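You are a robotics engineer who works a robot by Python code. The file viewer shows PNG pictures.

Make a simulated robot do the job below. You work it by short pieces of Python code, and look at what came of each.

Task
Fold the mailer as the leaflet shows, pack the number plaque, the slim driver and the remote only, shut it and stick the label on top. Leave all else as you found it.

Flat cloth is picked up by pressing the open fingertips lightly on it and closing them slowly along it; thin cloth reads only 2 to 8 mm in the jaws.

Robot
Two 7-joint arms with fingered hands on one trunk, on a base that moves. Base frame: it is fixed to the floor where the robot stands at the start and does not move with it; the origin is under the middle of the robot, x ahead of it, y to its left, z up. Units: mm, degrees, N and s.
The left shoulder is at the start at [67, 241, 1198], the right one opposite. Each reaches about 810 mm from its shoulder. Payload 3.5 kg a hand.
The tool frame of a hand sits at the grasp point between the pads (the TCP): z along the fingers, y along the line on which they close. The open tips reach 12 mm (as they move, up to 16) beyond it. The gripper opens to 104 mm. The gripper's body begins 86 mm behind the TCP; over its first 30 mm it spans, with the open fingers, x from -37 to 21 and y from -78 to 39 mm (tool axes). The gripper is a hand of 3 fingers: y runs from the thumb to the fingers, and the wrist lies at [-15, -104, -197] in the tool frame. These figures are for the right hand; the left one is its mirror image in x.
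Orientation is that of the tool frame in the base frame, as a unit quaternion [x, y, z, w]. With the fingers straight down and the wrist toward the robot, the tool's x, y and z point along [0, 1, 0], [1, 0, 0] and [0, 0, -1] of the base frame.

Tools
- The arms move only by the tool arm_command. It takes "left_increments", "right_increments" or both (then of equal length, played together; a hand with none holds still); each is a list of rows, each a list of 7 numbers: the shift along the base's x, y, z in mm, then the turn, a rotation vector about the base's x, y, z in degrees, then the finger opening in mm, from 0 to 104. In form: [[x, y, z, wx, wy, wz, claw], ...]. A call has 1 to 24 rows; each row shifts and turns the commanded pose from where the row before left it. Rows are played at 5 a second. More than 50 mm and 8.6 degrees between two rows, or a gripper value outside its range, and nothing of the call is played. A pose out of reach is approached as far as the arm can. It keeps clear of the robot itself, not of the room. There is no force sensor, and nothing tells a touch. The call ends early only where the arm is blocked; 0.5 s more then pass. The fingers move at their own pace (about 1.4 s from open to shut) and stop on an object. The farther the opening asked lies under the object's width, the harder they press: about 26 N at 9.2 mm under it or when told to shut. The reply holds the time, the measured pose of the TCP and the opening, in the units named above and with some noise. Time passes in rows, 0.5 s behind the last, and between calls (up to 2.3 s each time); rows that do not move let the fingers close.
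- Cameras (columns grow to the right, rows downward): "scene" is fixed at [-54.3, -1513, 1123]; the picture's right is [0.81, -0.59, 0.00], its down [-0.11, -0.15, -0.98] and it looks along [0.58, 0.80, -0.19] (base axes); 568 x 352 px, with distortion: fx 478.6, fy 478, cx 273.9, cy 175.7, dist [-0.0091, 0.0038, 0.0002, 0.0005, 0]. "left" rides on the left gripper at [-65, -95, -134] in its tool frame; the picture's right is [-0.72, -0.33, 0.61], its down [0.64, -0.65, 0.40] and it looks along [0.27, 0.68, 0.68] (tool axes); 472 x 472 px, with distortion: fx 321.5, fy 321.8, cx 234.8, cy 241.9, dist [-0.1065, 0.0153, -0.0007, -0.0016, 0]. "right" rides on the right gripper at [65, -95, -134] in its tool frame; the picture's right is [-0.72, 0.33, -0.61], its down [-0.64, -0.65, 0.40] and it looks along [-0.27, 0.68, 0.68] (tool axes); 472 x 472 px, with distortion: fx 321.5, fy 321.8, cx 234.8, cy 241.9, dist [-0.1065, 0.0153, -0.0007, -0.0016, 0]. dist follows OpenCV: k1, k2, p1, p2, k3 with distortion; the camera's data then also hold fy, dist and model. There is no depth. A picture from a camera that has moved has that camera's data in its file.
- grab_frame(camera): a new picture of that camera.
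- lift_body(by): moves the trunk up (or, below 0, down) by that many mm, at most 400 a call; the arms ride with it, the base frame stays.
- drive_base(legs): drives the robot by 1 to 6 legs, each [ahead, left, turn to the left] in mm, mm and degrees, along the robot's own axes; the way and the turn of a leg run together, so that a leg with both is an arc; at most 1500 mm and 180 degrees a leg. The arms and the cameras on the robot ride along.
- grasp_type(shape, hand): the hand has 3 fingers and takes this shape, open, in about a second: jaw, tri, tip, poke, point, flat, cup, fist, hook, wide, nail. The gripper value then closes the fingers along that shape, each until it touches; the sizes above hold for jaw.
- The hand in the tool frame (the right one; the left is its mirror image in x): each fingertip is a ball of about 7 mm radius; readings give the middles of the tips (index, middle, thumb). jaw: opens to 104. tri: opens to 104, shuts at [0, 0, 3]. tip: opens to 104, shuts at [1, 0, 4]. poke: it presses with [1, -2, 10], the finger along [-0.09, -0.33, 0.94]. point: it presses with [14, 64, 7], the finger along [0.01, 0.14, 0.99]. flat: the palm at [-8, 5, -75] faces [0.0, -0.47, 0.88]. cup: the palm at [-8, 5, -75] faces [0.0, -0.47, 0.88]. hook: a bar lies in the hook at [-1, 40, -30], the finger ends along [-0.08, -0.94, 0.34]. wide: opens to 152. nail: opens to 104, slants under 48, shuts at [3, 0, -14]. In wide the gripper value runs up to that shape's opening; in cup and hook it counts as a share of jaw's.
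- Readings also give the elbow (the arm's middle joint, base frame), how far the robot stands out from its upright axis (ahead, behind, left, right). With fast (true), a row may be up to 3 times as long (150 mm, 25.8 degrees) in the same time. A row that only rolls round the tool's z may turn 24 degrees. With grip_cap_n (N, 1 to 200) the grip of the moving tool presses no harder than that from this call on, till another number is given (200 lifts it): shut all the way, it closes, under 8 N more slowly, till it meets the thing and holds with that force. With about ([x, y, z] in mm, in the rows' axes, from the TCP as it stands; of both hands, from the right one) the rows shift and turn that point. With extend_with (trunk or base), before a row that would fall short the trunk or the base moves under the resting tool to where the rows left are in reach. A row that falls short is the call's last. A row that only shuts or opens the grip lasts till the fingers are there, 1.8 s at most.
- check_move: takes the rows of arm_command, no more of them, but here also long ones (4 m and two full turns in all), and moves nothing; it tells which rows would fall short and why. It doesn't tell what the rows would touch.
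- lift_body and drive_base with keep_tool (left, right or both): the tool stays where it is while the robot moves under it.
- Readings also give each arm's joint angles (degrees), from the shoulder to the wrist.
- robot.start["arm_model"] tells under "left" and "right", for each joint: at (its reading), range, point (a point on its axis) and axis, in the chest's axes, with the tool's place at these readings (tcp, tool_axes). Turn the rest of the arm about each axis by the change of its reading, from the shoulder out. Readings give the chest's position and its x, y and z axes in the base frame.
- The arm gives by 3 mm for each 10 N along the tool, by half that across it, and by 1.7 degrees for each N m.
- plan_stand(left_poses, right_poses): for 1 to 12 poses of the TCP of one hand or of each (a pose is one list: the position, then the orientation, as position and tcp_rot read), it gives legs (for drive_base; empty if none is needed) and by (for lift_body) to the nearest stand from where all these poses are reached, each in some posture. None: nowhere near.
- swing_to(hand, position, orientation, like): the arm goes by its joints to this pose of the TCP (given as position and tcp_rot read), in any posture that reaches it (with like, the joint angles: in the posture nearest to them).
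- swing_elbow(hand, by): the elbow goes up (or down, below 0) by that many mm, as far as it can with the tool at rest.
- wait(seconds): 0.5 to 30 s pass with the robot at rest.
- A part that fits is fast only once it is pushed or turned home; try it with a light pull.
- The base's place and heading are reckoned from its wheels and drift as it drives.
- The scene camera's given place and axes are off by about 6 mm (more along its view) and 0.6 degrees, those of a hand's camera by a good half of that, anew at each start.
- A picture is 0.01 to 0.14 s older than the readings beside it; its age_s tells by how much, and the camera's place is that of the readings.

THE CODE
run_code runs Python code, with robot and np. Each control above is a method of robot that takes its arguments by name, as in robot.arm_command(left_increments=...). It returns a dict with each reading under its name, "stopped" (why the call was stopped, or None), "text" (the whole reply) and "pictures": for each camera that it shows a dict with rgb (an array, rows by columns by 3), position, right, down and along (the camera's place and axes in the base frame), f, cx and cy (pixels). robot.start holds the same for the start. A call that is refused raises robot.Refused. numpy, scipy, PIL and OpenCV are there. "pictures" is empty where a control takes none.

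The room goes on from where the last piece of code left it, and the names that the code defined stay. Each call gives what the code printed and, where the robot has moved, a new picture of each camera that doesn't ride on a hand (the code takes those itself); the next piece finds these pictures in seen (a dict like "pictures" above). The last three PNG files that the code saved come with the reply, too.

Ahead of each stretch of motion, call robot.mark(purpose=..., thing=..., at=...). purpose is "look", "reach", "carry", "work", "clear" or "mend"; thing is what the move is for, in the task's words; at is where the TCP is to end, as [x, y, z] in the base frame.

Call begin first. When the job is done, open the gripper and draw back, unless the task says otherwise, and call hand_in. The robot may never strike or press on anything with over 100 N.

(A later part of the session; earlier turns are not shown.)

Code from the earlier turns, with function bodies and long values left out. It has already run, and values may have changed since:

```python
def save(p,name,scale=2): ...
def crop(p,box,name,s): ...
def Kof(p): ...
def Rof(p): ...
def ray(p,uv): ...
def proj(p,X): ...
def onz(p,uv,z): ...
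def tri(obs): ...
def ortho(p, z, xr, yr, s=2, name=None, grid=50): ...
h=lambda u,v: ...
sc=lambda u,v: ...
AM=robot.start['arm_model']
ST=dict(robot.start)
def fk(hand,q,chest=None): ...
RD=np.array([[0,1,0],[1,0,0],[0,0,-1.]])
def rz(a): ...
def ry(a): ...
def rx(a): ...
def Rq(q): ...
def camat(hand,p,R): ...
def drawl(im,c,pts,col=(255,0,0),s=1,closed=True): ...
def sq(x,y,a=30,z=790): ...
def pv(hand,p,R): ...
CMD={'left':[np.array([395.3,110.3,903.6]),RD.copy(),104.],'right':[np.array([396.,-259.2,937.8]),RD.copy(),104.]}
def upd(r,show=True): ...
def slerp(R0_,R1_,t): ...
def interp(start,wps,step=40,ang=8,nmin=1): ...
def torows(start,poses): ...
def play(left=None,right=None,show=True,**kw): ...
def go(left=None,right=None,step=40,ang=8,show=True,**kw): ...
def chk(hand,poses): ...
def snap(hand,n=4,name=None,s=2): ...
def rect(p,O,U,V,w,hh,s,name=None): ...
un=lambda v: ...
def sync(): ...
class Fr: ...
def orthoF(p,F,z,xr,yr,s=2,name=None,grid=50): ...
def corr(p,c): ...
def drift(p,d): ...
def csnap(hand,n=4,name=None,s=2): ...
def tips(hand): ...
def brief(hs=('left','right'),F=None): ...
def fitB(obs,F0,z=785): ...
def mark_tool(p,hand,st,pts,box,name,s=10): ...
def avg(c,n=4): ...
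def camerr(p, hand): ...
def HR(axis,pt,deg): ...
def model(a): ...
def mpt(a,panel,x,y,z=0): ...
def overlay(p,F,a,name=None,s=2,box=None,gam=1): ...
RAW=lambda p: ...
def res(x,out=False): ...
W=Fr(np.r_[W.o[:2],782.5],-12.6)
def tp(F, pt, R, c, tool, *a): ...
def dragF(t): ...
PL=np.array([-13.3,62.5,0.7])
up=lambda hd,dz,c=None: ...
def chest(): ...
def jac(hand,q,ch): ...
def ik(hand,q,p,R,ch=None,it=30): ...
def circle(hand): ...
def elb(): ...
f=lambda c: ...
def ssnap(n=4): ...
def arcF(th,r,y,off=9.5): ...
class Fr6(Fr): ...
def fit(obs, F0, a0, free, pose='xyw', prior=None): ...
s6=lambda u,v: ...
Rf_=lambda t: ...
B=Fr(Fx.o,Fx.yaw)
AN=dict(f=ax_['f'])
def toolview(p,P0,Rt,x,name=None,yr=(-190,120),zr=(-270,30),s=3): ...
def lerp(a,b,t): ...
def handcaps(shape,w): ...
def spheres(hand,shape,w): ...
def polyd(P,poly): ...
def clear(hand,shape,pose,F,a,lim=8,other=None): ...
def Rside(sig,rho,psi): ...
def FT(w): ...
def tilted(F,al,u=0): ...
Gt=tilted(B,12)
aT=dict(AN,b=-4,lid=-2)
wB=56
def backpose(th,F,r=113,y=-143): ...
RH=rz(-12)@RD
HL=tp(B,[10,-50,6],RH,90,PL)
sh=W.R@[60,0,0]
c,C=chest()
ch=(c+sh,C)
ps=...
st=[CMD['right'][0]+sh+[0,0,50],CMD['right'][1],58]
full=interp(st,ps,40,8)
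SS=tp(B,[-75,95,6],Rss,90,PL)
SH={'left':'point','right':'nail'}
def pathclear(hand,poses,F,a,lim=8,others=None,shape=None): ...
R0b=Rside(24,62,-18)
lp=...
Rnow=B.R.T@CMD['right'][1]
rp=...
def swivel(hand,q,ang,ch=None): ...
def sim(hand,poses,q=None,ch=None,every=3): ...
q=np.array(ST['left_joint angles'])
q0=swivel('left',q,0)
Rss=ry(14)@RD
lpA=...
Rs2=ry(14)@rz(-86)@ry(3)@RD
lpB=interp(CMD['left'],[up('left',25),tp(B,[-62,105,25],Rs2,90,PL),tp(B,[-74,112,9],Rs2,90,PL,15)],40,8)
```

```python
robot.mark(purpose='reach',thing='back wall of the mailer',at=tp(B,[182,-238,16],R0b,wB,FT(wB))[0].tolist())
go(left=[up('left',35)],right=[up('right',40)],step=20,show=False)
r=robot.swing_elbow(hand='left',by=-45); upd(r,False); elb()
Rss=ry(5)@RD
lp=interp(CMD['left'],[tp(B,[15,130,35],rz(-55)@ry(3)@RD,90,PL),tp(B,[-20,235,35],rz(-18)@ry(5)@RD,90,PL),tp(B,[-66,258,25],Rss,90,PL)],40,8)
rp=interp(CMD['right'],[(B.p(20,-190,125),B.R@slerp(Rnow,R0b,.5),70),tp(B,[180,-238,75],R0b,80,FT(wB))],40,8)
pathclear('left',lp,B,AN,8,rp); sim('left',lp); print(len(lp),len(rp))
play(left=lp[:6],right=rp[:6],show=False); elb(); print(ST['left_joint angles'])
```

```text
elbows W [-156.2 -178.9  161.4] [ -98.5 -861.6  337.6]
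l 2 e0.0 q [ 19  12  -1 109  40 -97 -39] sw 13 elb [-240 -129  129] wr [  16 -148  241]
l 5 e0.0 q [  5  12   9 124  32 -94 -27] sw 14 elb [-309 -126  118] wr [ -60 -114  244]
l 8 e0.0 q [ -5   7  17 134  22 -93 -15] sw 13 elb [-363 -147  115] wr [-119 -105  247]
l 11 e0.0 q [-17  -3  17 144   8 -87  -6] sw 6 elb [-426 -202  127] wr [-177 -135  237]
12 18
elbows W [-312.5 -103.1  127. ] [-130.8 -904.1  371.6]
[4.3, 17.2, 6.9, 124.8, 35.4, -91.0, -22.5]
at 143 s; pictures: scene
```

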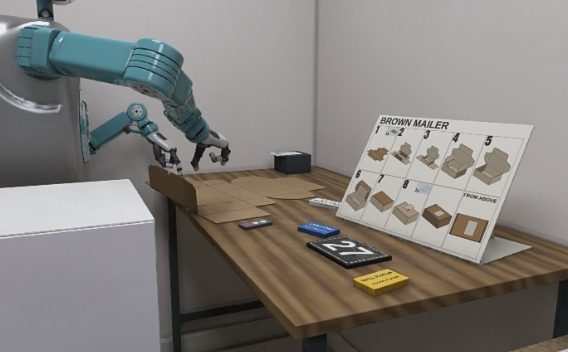

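```python
Rss=ry(13)@RD
lp=interp(CMD['left'],[tp(B,[-35,245,30],rz(-10)@ry(10)@RD,90,PL),tp(B,[-66,258,18],Rss,90,PL),tp(B,[-67,258,9],Rss,90,PL)],25,6)
sim('left',lp)
play(left=lp,right=rp[6:],show=True); elb()
r=robot.grasp_type(shape='jaw',hand='right'); upd(r,False); SH['right']='jaw'; CMD['right'][2]=104
K1=csnap('left',2); K2=csnap('right',2); overlay(K1,B,AN,'a1.png'); overlay(K2,B,AN,'a2.png'); brief(F=B)
```

```text
l 2 e0.0 q [ -2  14  10 131  26 -93 -12] sw 18 elb [-343 -115  121] wr [ -94 -116  249]
l 5 e0.0 q [ -6  11  13 137  18 -97  -3] sw 16 elb [-368 -131  120] wr [-122 -118  254]
l 8 e0.0 q [-13   6  13 140  10 -96   3] sw 14 elb [-401 -155  123] wr [-148 -131  239]
t 145.6 stopped None base [145.3, -114.6, -12.5] chest [191.2, -127.0, 1197.8]
  left [505.5 105.2 809.4] err [ 0.9 -1.5  3.2] rot err [-0.  -0.3  0.1] w 96.0 elbow [200.4, 189.2, 909.4] q [-13.5, 12.8, 9.9, 140.3, 12.6, -95.8, 10.5]
  right [ 761.5 -409.3  890. ] err [0.7 1.9 1.8] rot err [ 0.3  0.1 -0.2] w 78.0 elbow [385.9, -557.2, 1137.0] q [86.4, 32.0, -99.9, 58.0, 112.5, -40.3, 95.7]
elbows W [-403.6 -123.9  126.9] [ -59.8 -811.9  354.5]
left cmd [-127.7  271.3   23.7] err [ 1.  -1.4  3.1] w 96.0 tips [[-65.1, 256.2, 13.1], [-120.2, 280.0, 84.2], [-90.9, 253.8, 46.4]] tool [[-13.8, 63.1, -0.3], [10.2, -6.3, -57.4], [-16.1, 30.6, -27.0]]
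right cmd [ 169.5 -224.2  105.7] err [1.  2.3 1.9] w 95.2 tips [[194.5, -248.3, 62.0], [180.1, -244.5, 55.6], [150.8, -192.1, 155.9]] tool [[4.6, 57.7, 2.3], [-11.4, 56.2, 4.1], [0.1, -60.1, 0.8]]
at 150 s; pictures: scene, a1.png, a2.png
```

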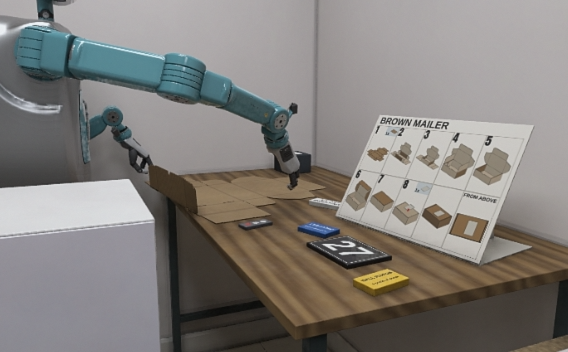

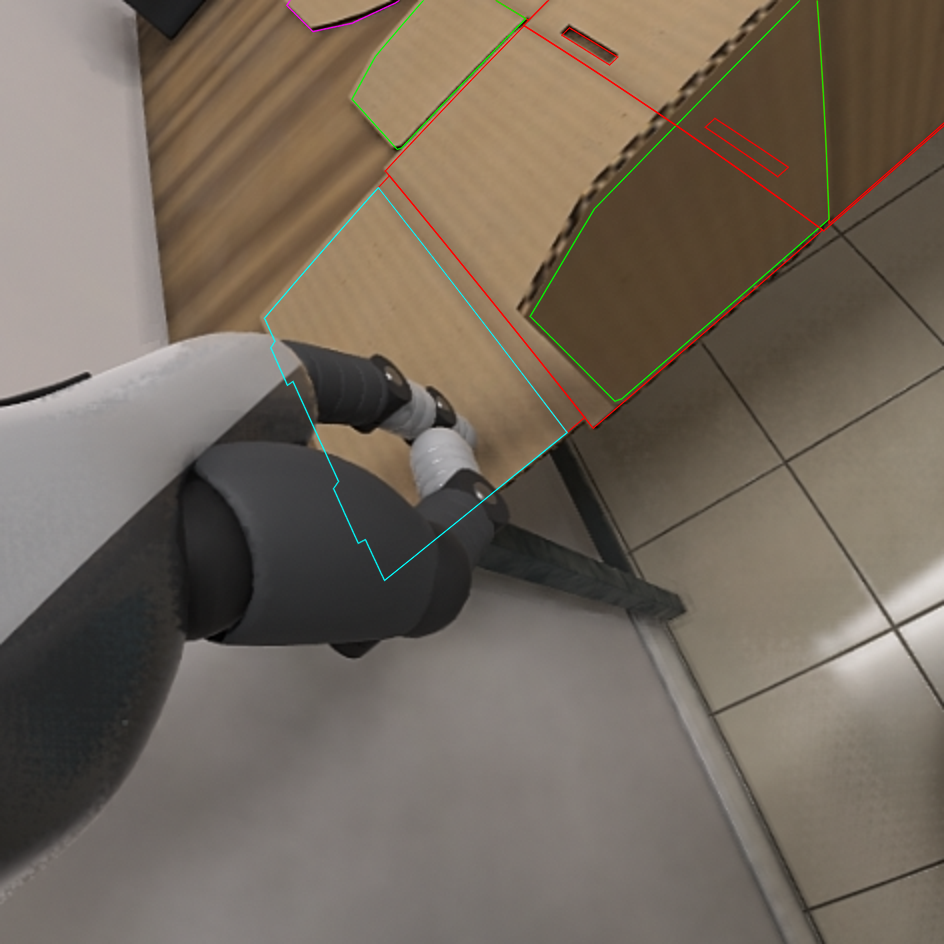

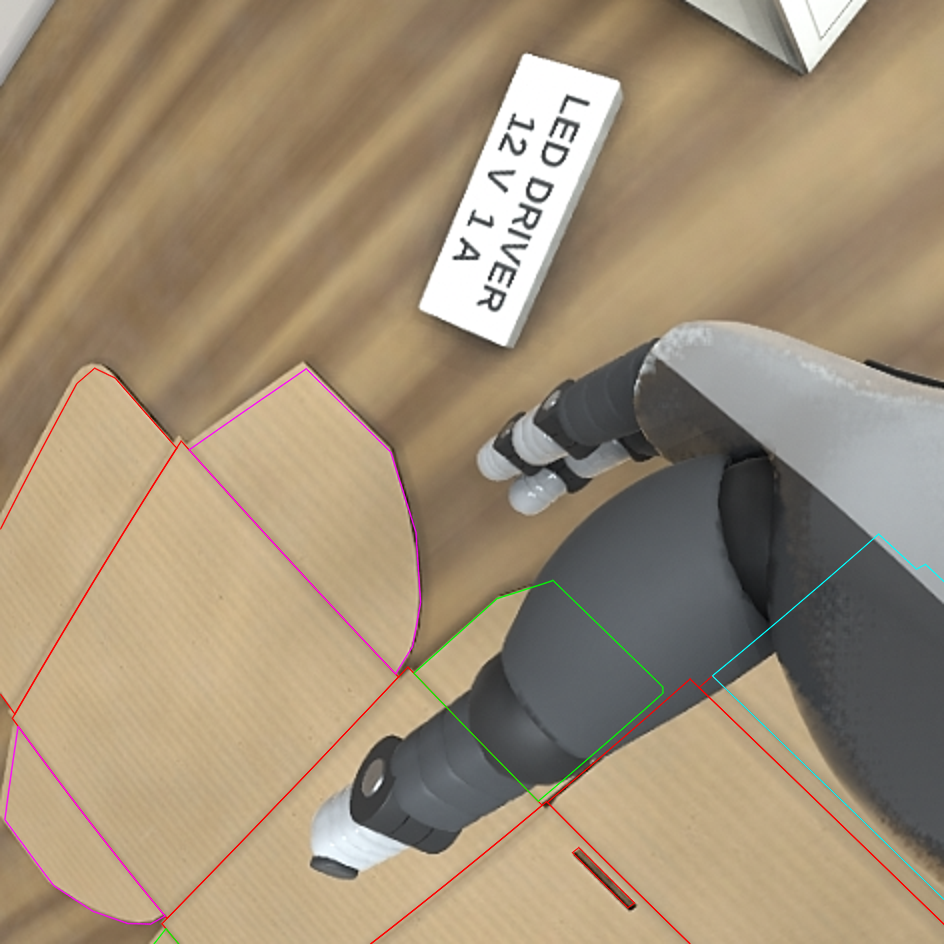

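```python
CMD['left'][0]=CMD['left'][0]+B.R@[1,-1.4,3.0]; CMD['right'][0]=CMD['right'][0]+B.R@[.8,1.2,1.5]
PL=np.array([-13.8,63.,-.2])
robot.mark(purpose='work',thing='back wall of the mailer',at=tp(B,[182,-238,17],R0b,wB,FT(wB))[0].tolist())
play(left=[tp(B,[-68,257,z],Rss,90,PL) for z in (9,6.5,4.5,3,1.5,0,-1)],right=[tp(B,[182,-240,z],R0b,wB,FT(wB)) for z in (68,58,46,35,26,20,18)],show=False); brief(F=B)
S=ssnap(); overlay(S,tilted(B,10),dict(AN,b=-4,lid=-2),'c3.png',6,(100,100,360,260)); K2=csnap('right',2); overlay(K2,tilted(B,10),dict(AN,b=-4,lid=-2),'a2.png');
```

```text
left cmd [-129.4  270.8   13. ] err [0.5 0.2 3.5] w 96.0 tips [[-68.9, 256.5, 4.5], [-123.3, 281.3, 74.0], [-93.4, 254.9, 36.7]] tool [[-14.5, 61.2, -0.5], [10.2, -6.3, -57.4], [-16.1, 30.6, -27.0]]
right cmd [ 171.5 -226.2   48.7] err [ 0.7 -0.5 -0. ] w 55.2 tips [[190.8, -240.7, 21.0], [175.0, -238.3, 14.2], [161.4, -207.0, 76.1]] tool [[6.2, 35.4, 4.2], [-11.2, 34.5, 4.6], [0.2, -35.3, 3.0]]
at 152 s; pictures: scene, c3.png, a2.png
```

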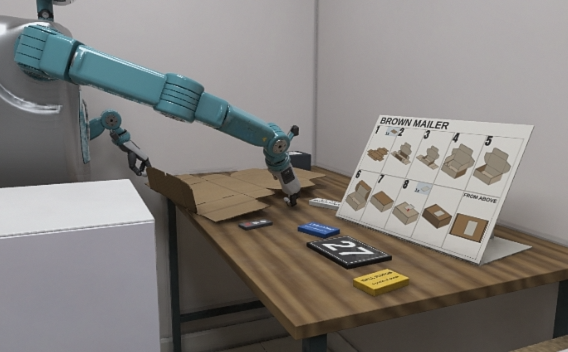

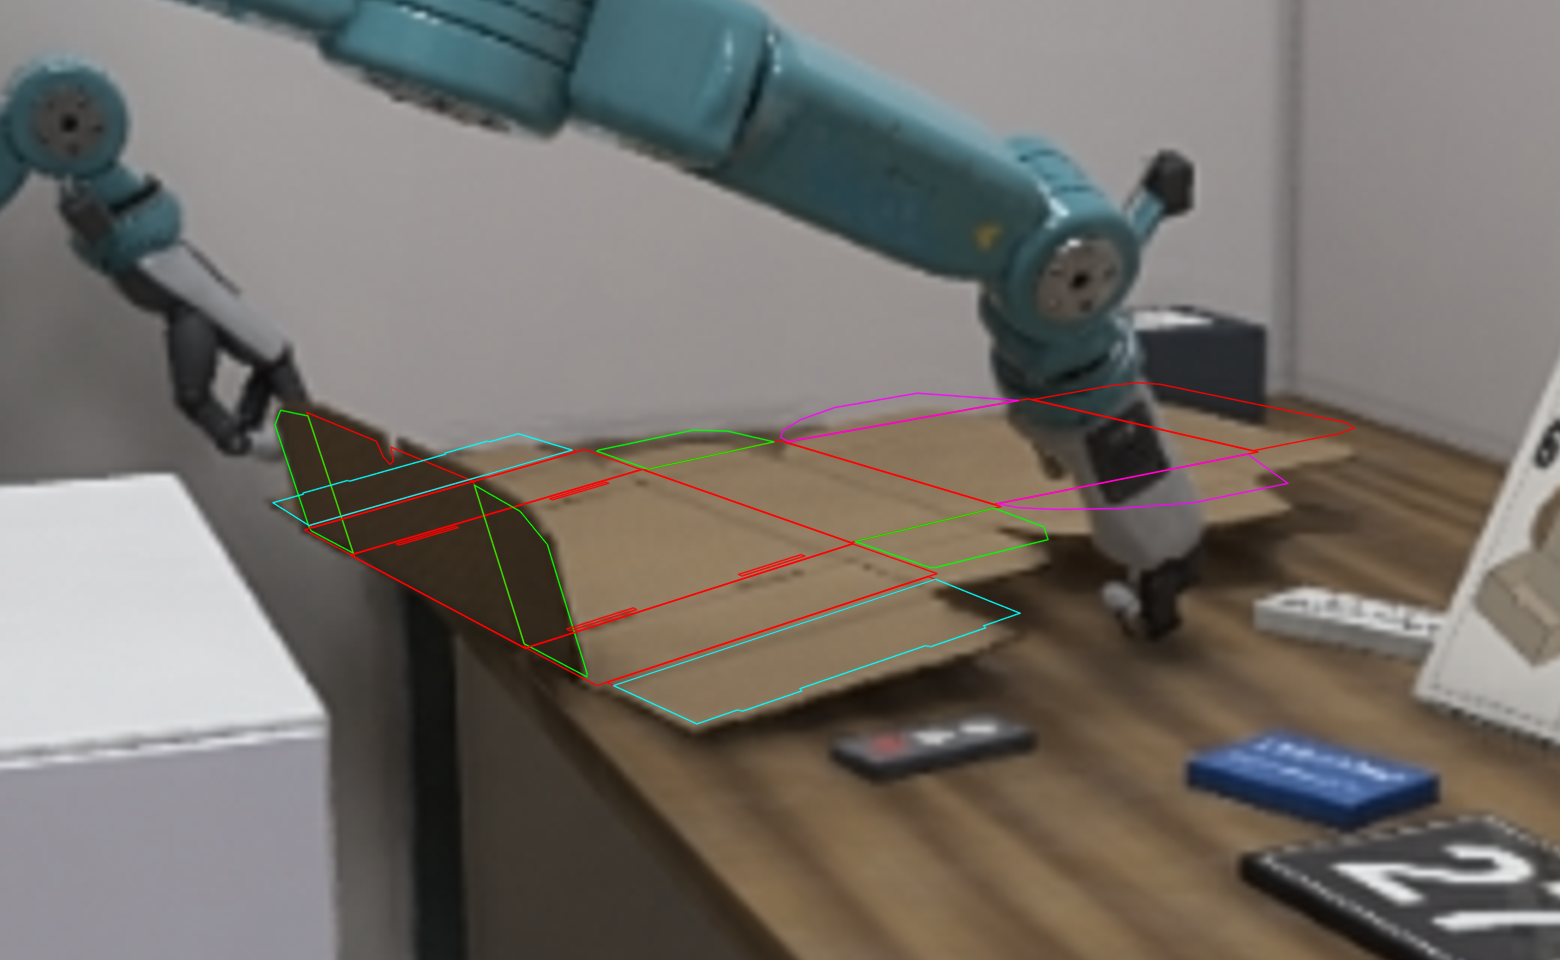

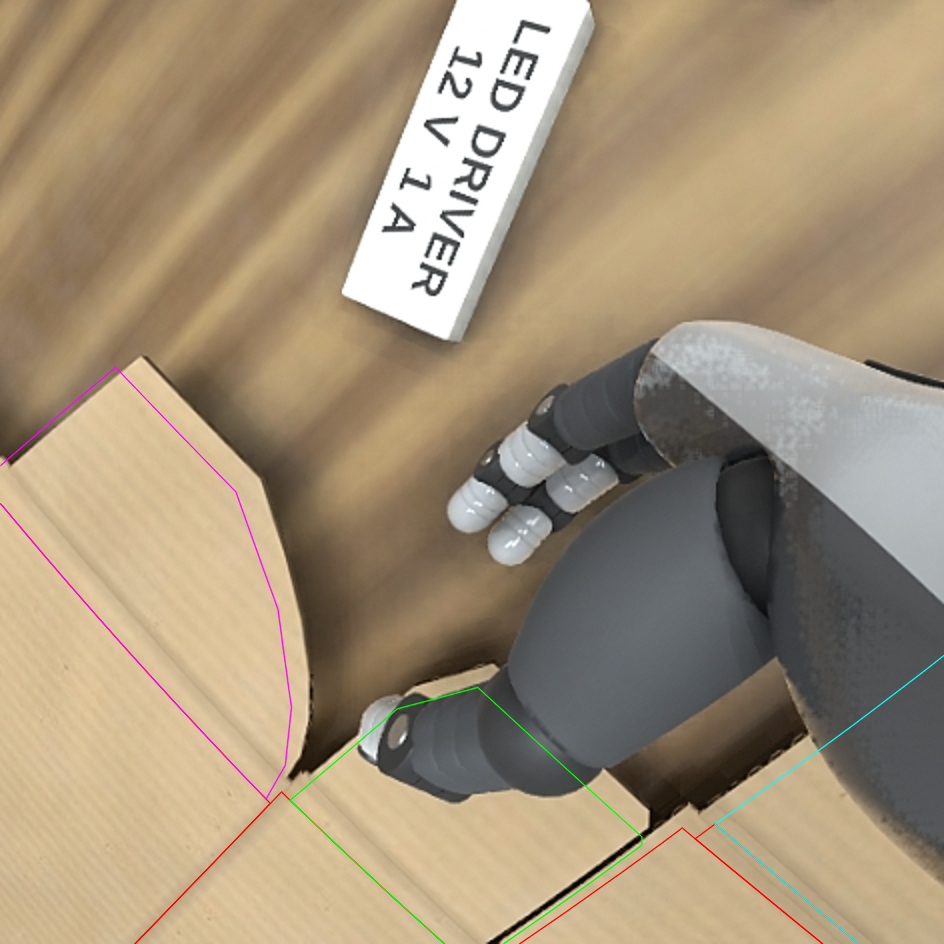

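```python
play(left=[tp(B,[-68,257,z],Rss,90,PL) for z in (-2.2,-3.4)],show=False); brief(['left'],F=B)
S=ssnap(); overlay(S,tilted(B,10),dict(AN,b=-4,lid=-2),'c3.png',6,(100,100,360,260)); K2=csnap('right',2); overlay(K2,tilted(B,10),dict(AN,b=-4,lid=-2),'a2.png');
```

```text
left cmd [-129.4  270.8   10.6] err [ 0.7 -0.2  4.7] w 96.0 tips [[-67.7, 258.3, 2.1], [-123.1, 281.0, 72.7], [-93.3, 254.6, 35.5]] tool [[-12.3, 62.5, 0.4], [10.2, -6.3, -57.4], [-16.1, 30.6, -27.0]]
at 153 s; pictures: scene, c3.png, a2.png
```

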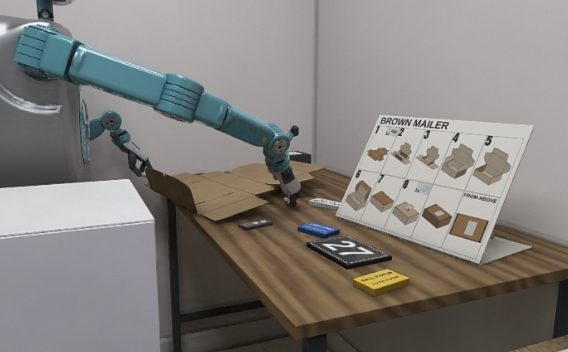

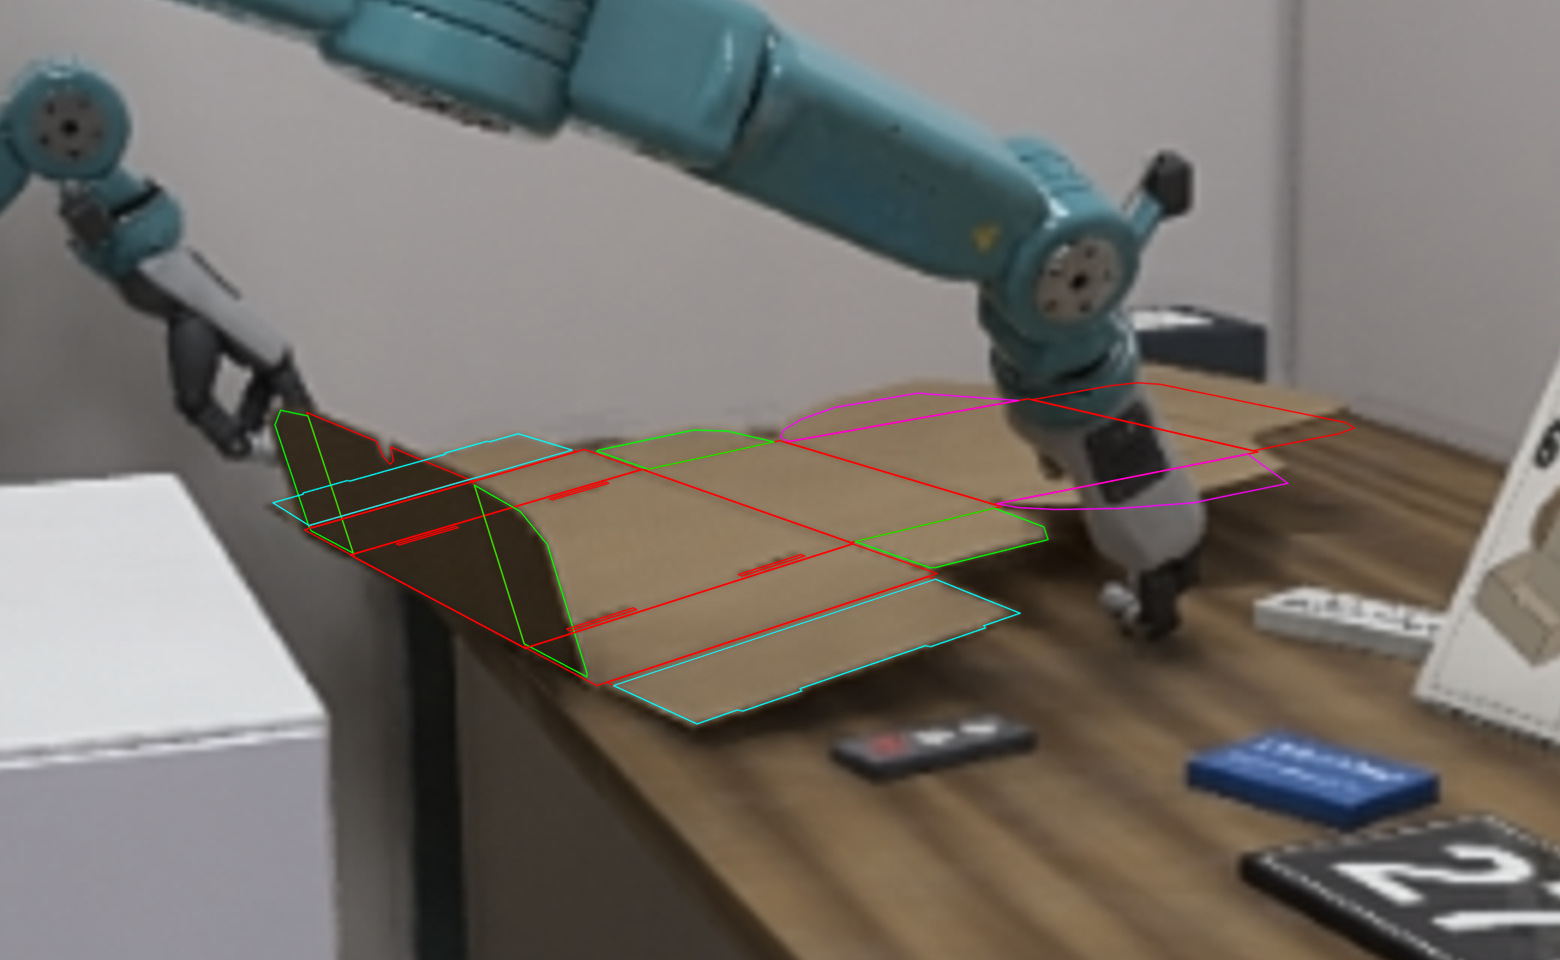

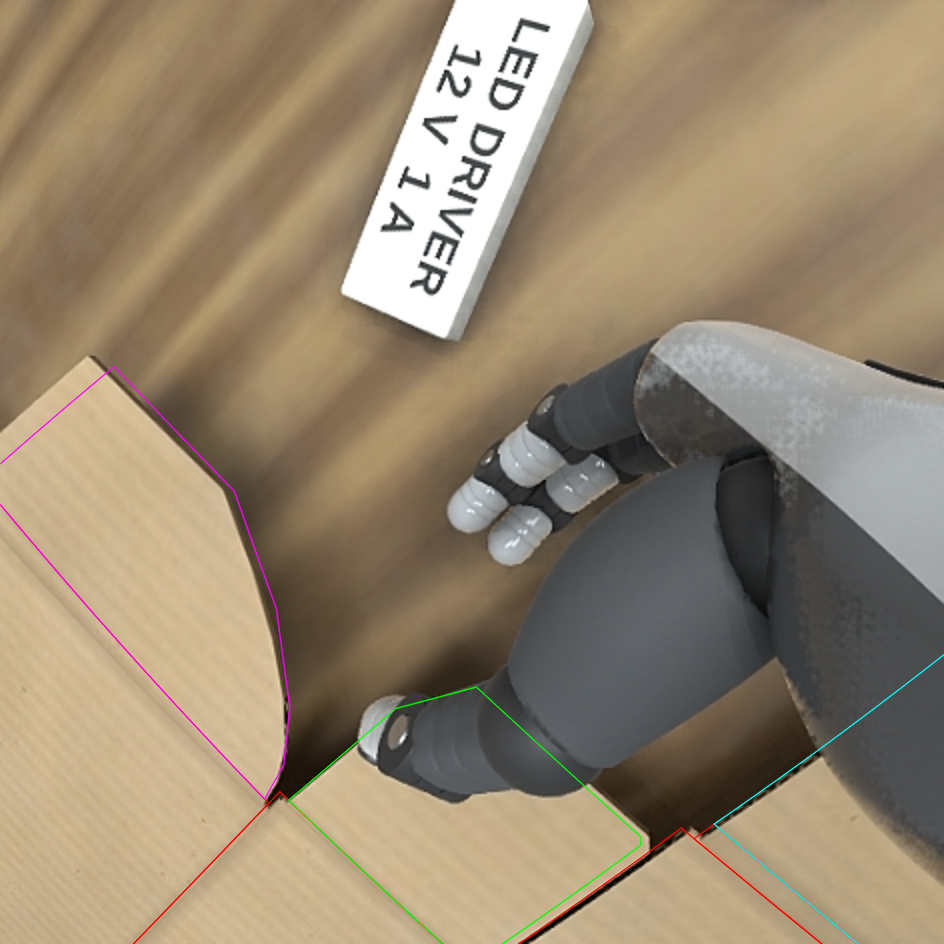

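```python
R1b=Rside(24,62,-13)
go(right=[tp(B,[190,-200,18],R0b,wB,FT(wB)),tp(B,[199,-150,19],R1b,wB,FT(wB)),tp(B,[200,-141,24],R1b,wB,FT(wB))],step=22,show=False); brief(['right'],F=B)
K2=csnap('right',2); overlay(K2,tilted(B,10),dict(AN,b=-3,lid=-1),'a2.png')
RH=rz(-10)@RD
lp=interp(CMD['left'],[tp(B,[-67,257,6],Rss,90,PL,4),tp(B,[-55,255,35],Rss,90,PL,20),tp(B,[22,235,42],RD,90,PL),tp(B,[14,-35,38],RH,90,PL,45),tp(B,[11,-50,22],RH,90,PL,20)],35,8)
pathclear('left',lp,tilted(B,6),dict(AN,b=-1),6); sim('left',lp)
```

```text
right cmd [ 188.4 -128.2   54.7] err [-1.2 -1.4  0.1] w 55.2 tips [[207.0, -142.0, 27.2], [191.0, -140.9, 20.3], [174.7, -110.9, 82.2]] tool [[6.2, 35.4, 4.2], [-11.2, 34.5, 4.6], [0.2, -35.3, 3.0]]
  left 0 {'ix2-iL': -4}
  left 1 {'ix2-iL': -1}
  left 2 {'ix2-iL': 2}
  left 15 {'ix2-base': 6}
l 2 e0.0 q [-14  13  10 139  13 -94  10] sw 21 elb [-407 -124  129] wr [-148 -132  236]
l 5 e0.0 q [ -7  13   8 139  12 -97  11] sw 18 elb [-371 -121  122] wr [-126 -137  257]
l 8 e0.0 q [ -2   8  -3 133   0 -87  13] sw 9 elb [-348 -152  113] wr [-100 -188  238]
l 11 e0.0 q [  4  -3 -23 125 -17 -88  18] sw -4 elb [-318 -220  110] wr [ -84 -307  236]
l 14 e0.0 q [  8 -11 -33 113 -26 -85  23] sw -10 elb [-298 -268  119] wr [ -73 -395  227]
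l 15 e0.0 q [  8 -12 -33 111 -27 -83  24] sw -11 elb [-299 -271  119] wr [ -73 -402  219]
at 155 s; pictures: scene, a2.png
```

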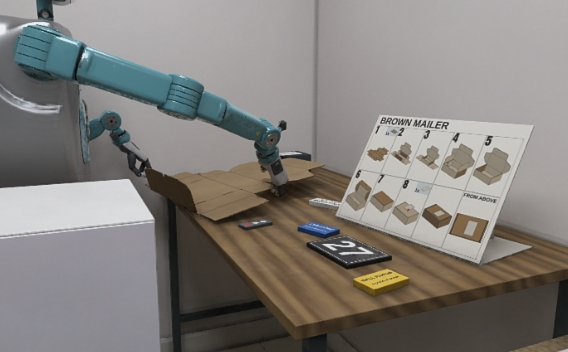

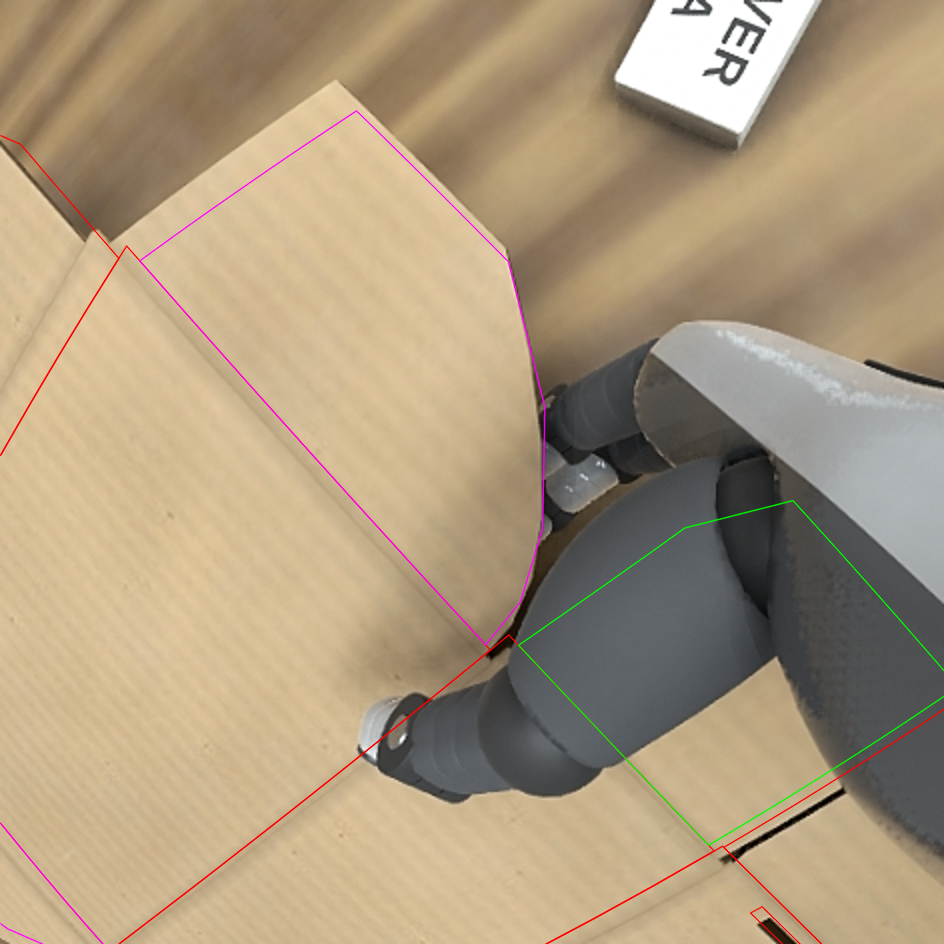

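```python
robot.mark(purpose='reach',thing='floor of the mailer',at=tp(B,[11,-50,-4],RH,90,PL)[0].tolist())
play(left=lp,show=False); elb(); brief(F=B)
play(left=[tp(B,[11,-50,z],RH,90,PL) for z in (14,8,3,-1,-4)],show=False); brief(F=B)
K1=csnap('left',2); K2=csnap('right',2); a=dict(AN,b=15,lid=2,wR=4); overlay(K1,B,a,'a1.png'); overlay(K2,B,a,'a2.png'); overlay(ssnap(),B,a,'c3.png',6,(100,100,360,260));
```

```text
elbows W [-227.6 -186.4  124.7] [ -40.7 -719.4  310.7]
left cmd [-48.6 -25.5  21.8] err [-2.6 -2.   1.5] w 29.4 tips [[8.6, -51.7, 23.4], [-56.0, -16.3, 80.7], [-23.9, -48.5, 50.4]] tool [[-13.7, 63.1, 0.2], [10.2, -6.3, -57.4], [-16.1, 30.6, -27.0]]
right cmd [ 188.4 -128.2   54.7] err [ 0.1 -0.8  0.3] w 55.4 tips [[208.2, -141.4, 27.4], [192.3, -140.3, 20.5], [176.0, -110.3, 82.4]] tool [[6.2, 35.4, 4.2], [-11.2, 34.5, 4.6], [0.2, -35.3, 3.0]]
left cmd [-48.6 -25.5  -4.2] err [-0.4 -2.7  4.8] w 96.0 tips [[12.7, -51.8, 2.8], [-55.3, -16.2, 57.7], [-22.5, -48.8, 28.7]] tool [[-12.8, 64.9, 0.0], [10.2, -6.3, -57.4], [-16.1, 30.6, -27.0]]
right cmd [ 188.4 -128.2   54.7] err [-1.2 -0.8 -0.8] w 56.2 tips [[207.1, -141.8, 25.3], [190.9, -140.2, 19.3], [174.8, -110.4, 81.4]] tool [[6.1, 36.4, 4.1], [-11.2, 34.5, 4.6], [0.2, -35.3, 3.0]]
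at 160 s; pictures: scene, a1.png, a2.png, c3.png
```

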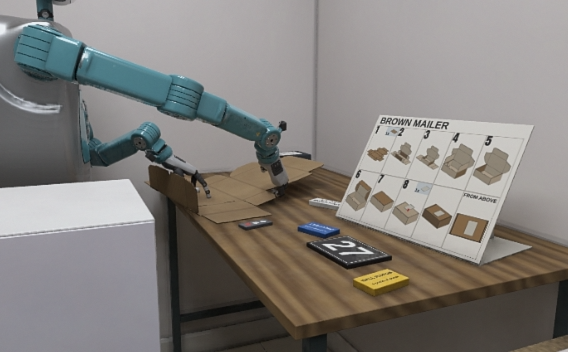

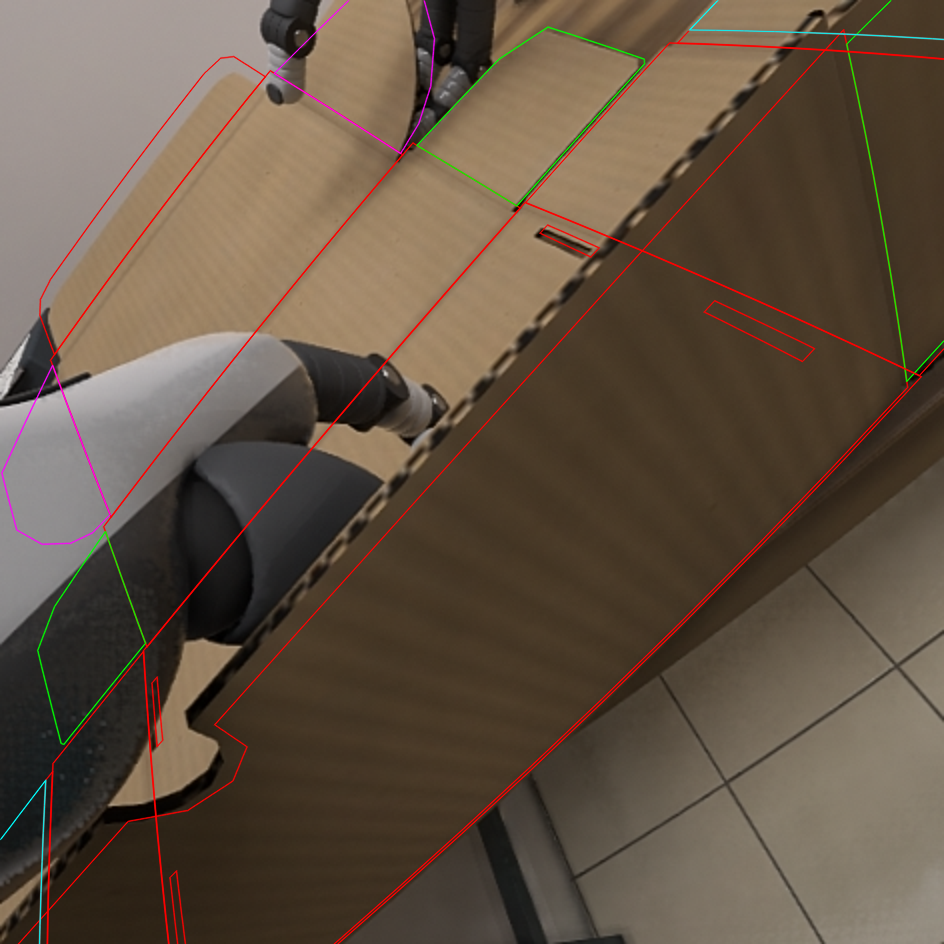

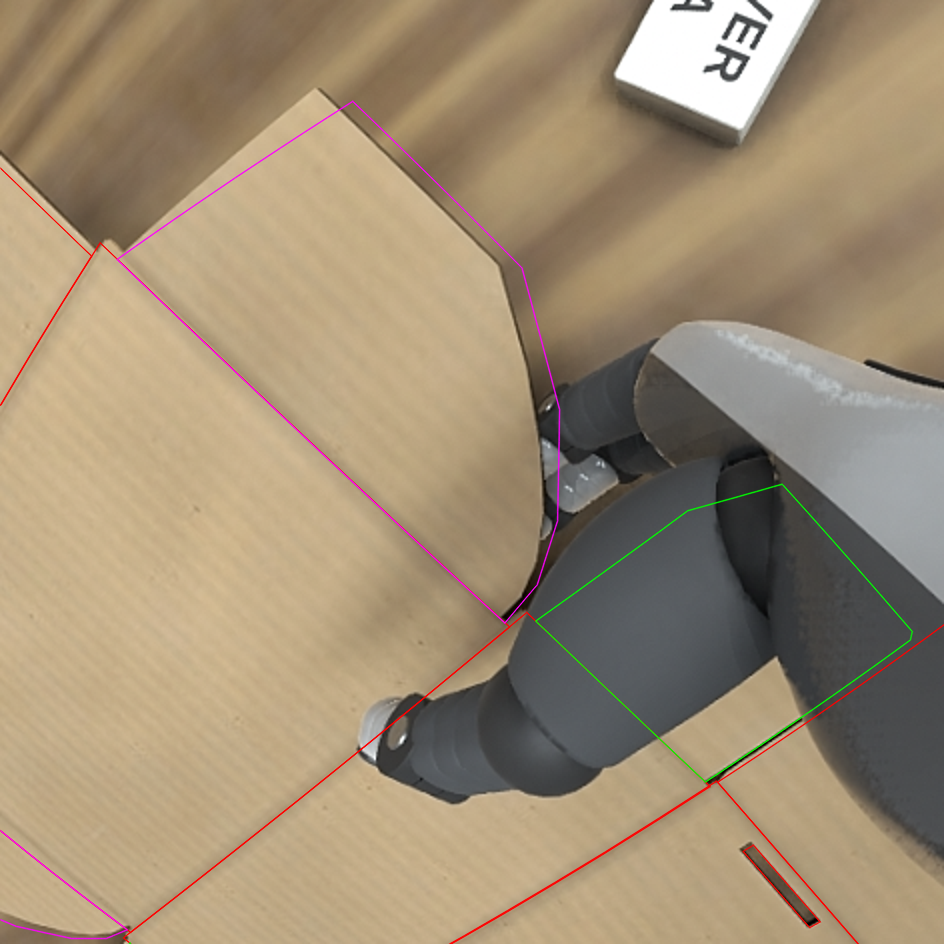

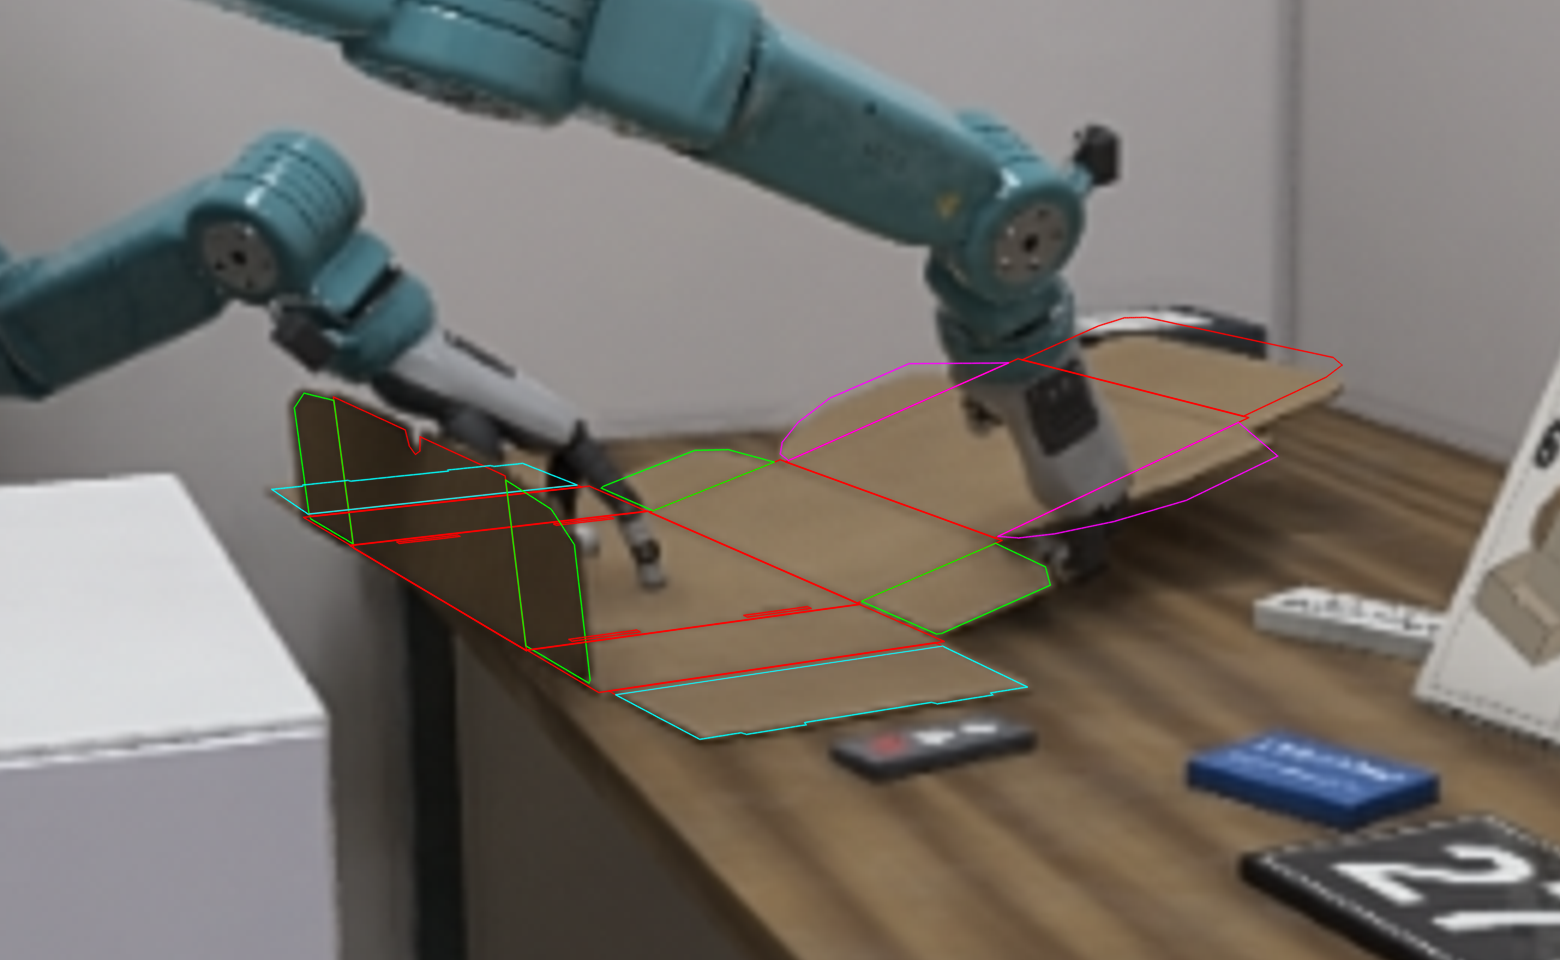

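```python
def backpose(th,F,r=111,y=-140):
    a=dict(AN,b=th,lid=min(th/52,1)*12,wR=min(th/52,1)*15)
    c=mpt(a,'wR',88.5+r,y,-2.5-9)
    return tp(F,c,Rside(np.interp(th,[0,90,135],[24,16,18]),np.interp(th,[0,20,90,135],[62,58,12,-18]),np.interp(th,[15,90],[-13,0])),wB,FT(wB)),a
robot.mark(purpose='work',thing='back wall of the mailer',at=backpose(130,B)[0][0].tolist())
ths=[22,29,36,43,50,57,64,70]
play(left=[tp(B,[11,-50,z],RH,90,PL) for z in (-6.5,-9)],right=[backpose(t,B)[0] for t in ths],show=False); brief(F=B); elb()
K1=csnap('left',2); K2=csnap('right',2); a=backpose(70,B)[1]; overlay(K1,B,a,'a1.png'); overlay(K2,B,a,'a2.png'); overlay(ssnap(),B,a,'c3.png',5,(100,50,360,260));
```

```text
left cmd [-48.6 -25.5  -9.2] err [ 1.5 -1.6 10.2] w 0.0 tips [[11.9, -51.3, 5.4], [-54.7, -14.5, 57.8], [-21.2, -47.4, 29.9]] tool [[-14.0, 62.4, -0.7], [10.2, -6.3, -57.4], [-16.1, 30.6, -27.0]]
right cmd [  97.  -138.4  120.8] err [-0.7 -0.9  0.4] w 55.0 tips [[128.9, -139.6, 111.9], [124.3, -144.8, 96.4], [64.9, -129.8, 134.8]] tool [[6.3, 33.0, 4.4], [-10.4, 36.2, 3.9], [0.2, -35.3, 3.0]]
elbows W [-237.8 -179.5  120.5] [-109.8 -858.4  297.4]
at 162 s; pictures: scene, a1.png, a2.png, c3.png
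```

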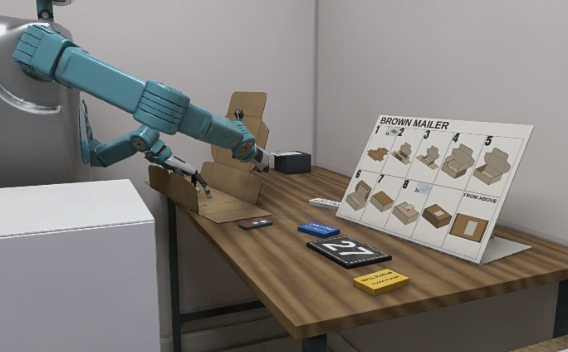

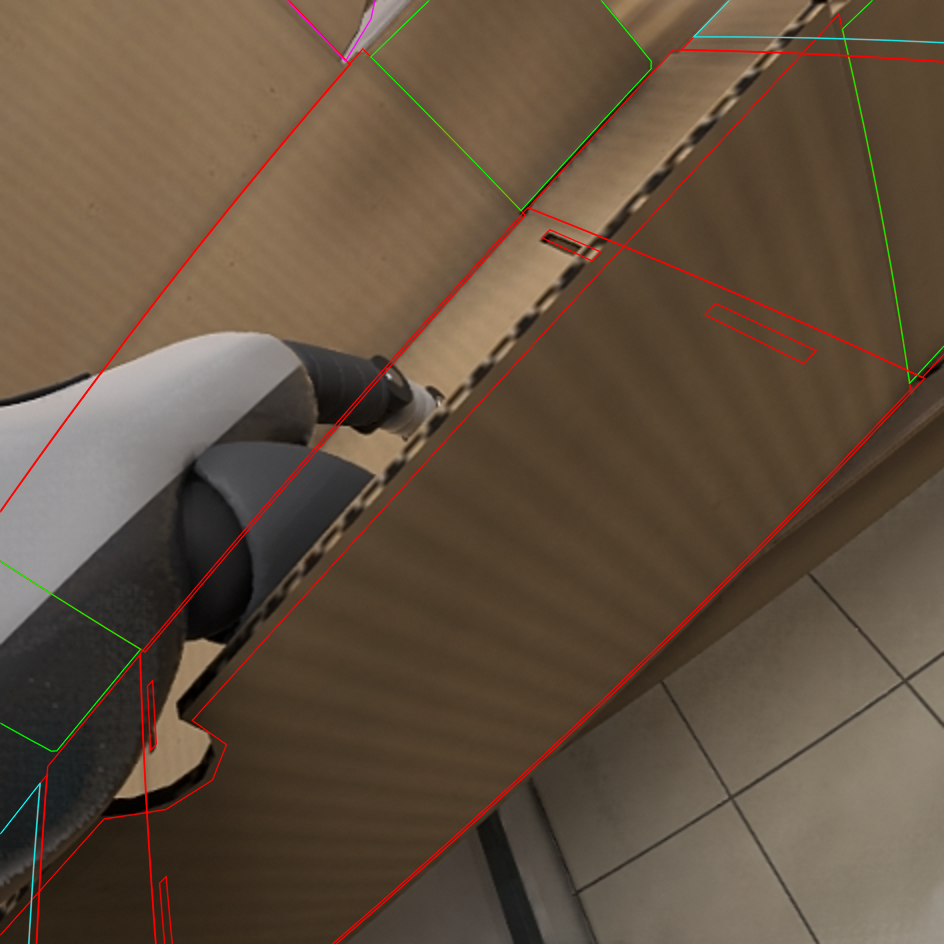

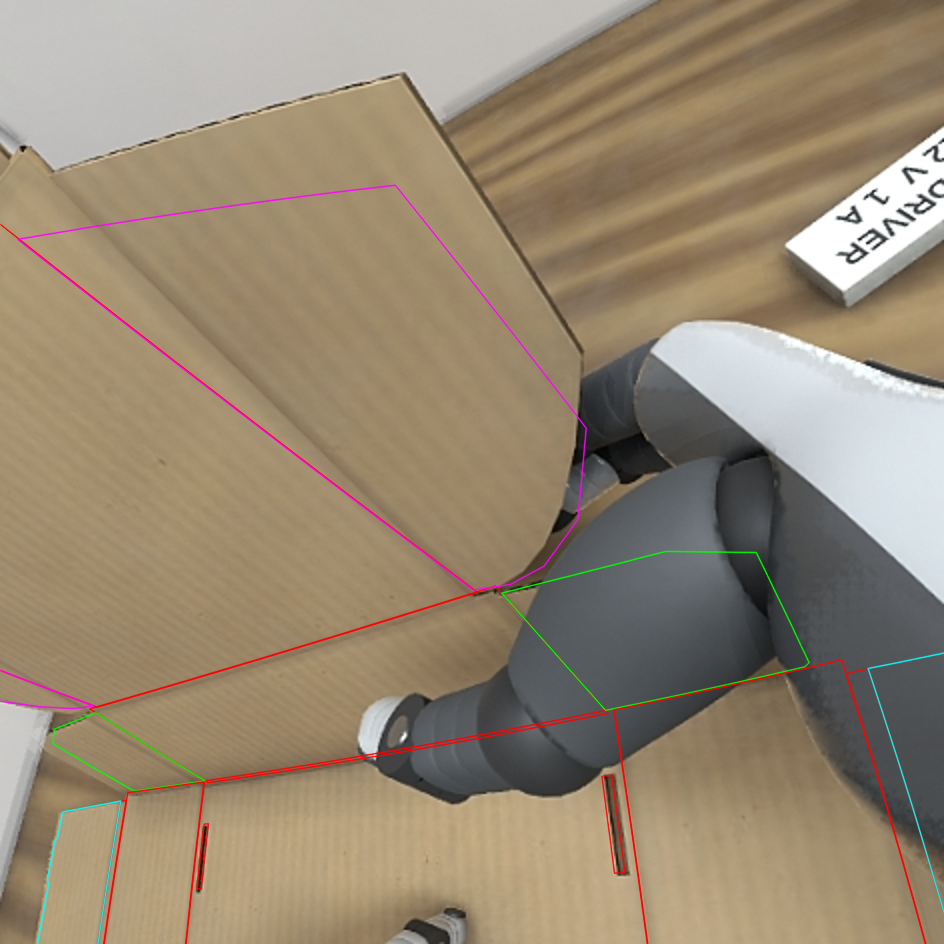

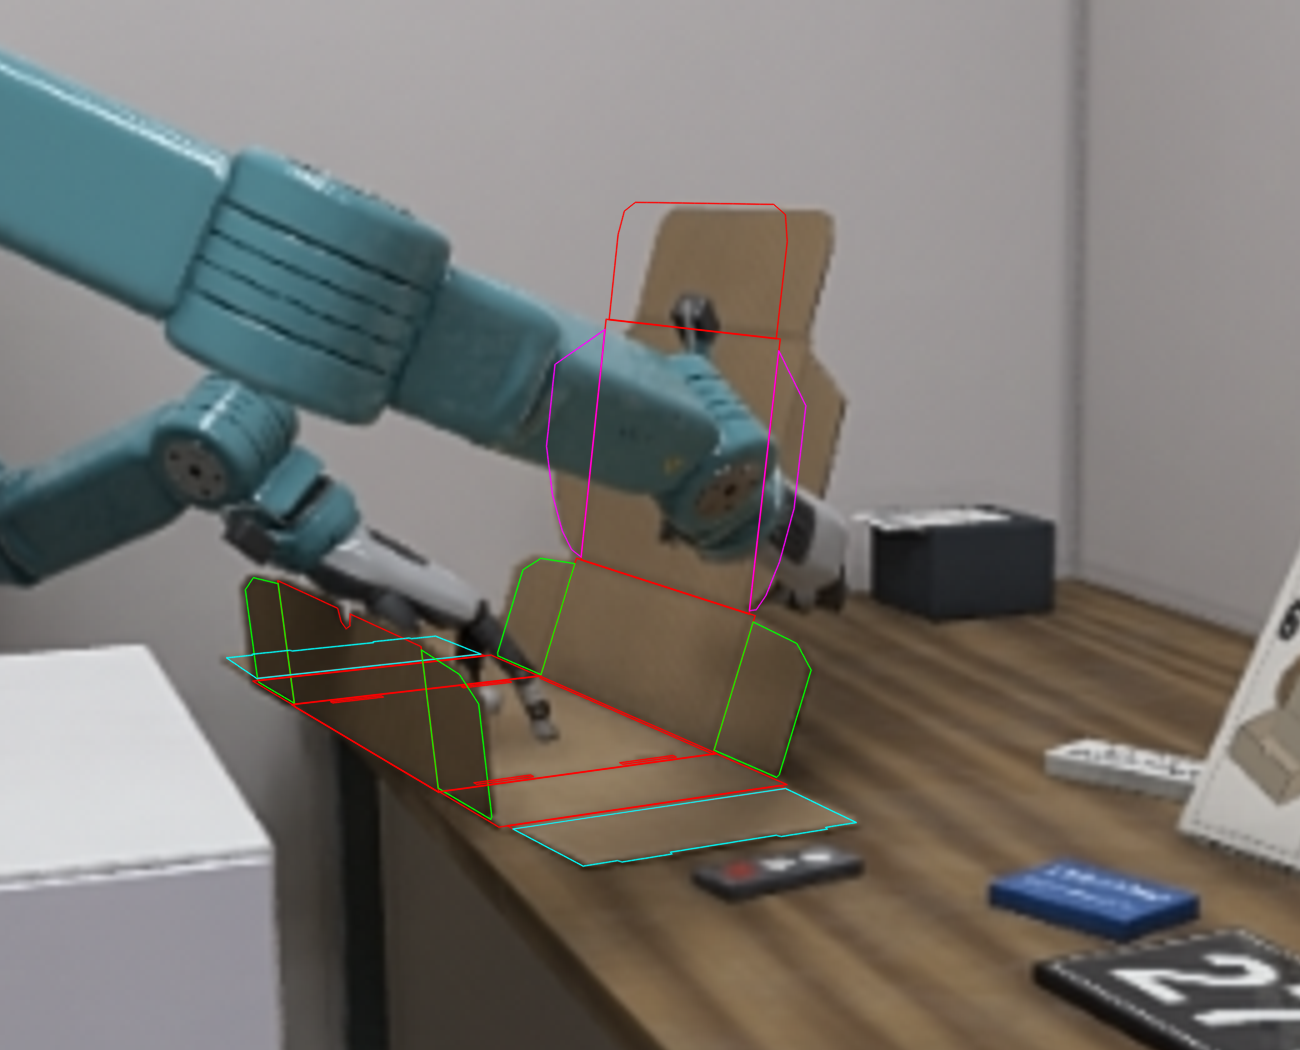

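```python
import inspect
a=dict(AN); a.update(b=70,lid=3,wR=15)
S=ssnap(); L=csnap('left'); Rr_=csnap('right')
overlay(S,B,a,'s.png',3,box=(150,60,480,300)); overlay(L,B,a,'l.png',2); overlay(Rr_,B,a,'r.png',2)
elb(); brief(F=B)
```

```text
elbows W [-237.8 -179.5  120.5] [-109.8 -858.4  297.4]
left cmd [-48.6 -25.5  -9.2] err [ 1.5 -1.6 10.2] w 0.0 tips [[11.9, -51.3, 5.4], [-54.7, -14.5, 57.8], [-21.2, -47.4, 29.9]] tool [[-14.0, 62.4, -0.7], [10.2, -6.3, -57.4], [-16.1, 30.6, -27.0]]
right cmd [  97.  -138.4  120.8] err [-0.7 -0.9  0.4] w 55.0 tips [[128.9, -139.6, 111.9], [124.3, -144.8, 96.4], [64.9, -129.8, 134.8]] tool [[6.3, 33.0, 4.4], [-10.4, 36.2, 3.9], [0.2, -35.3, 3.0]]
at 162 s; pictures: s.png, l.png, r.png
```

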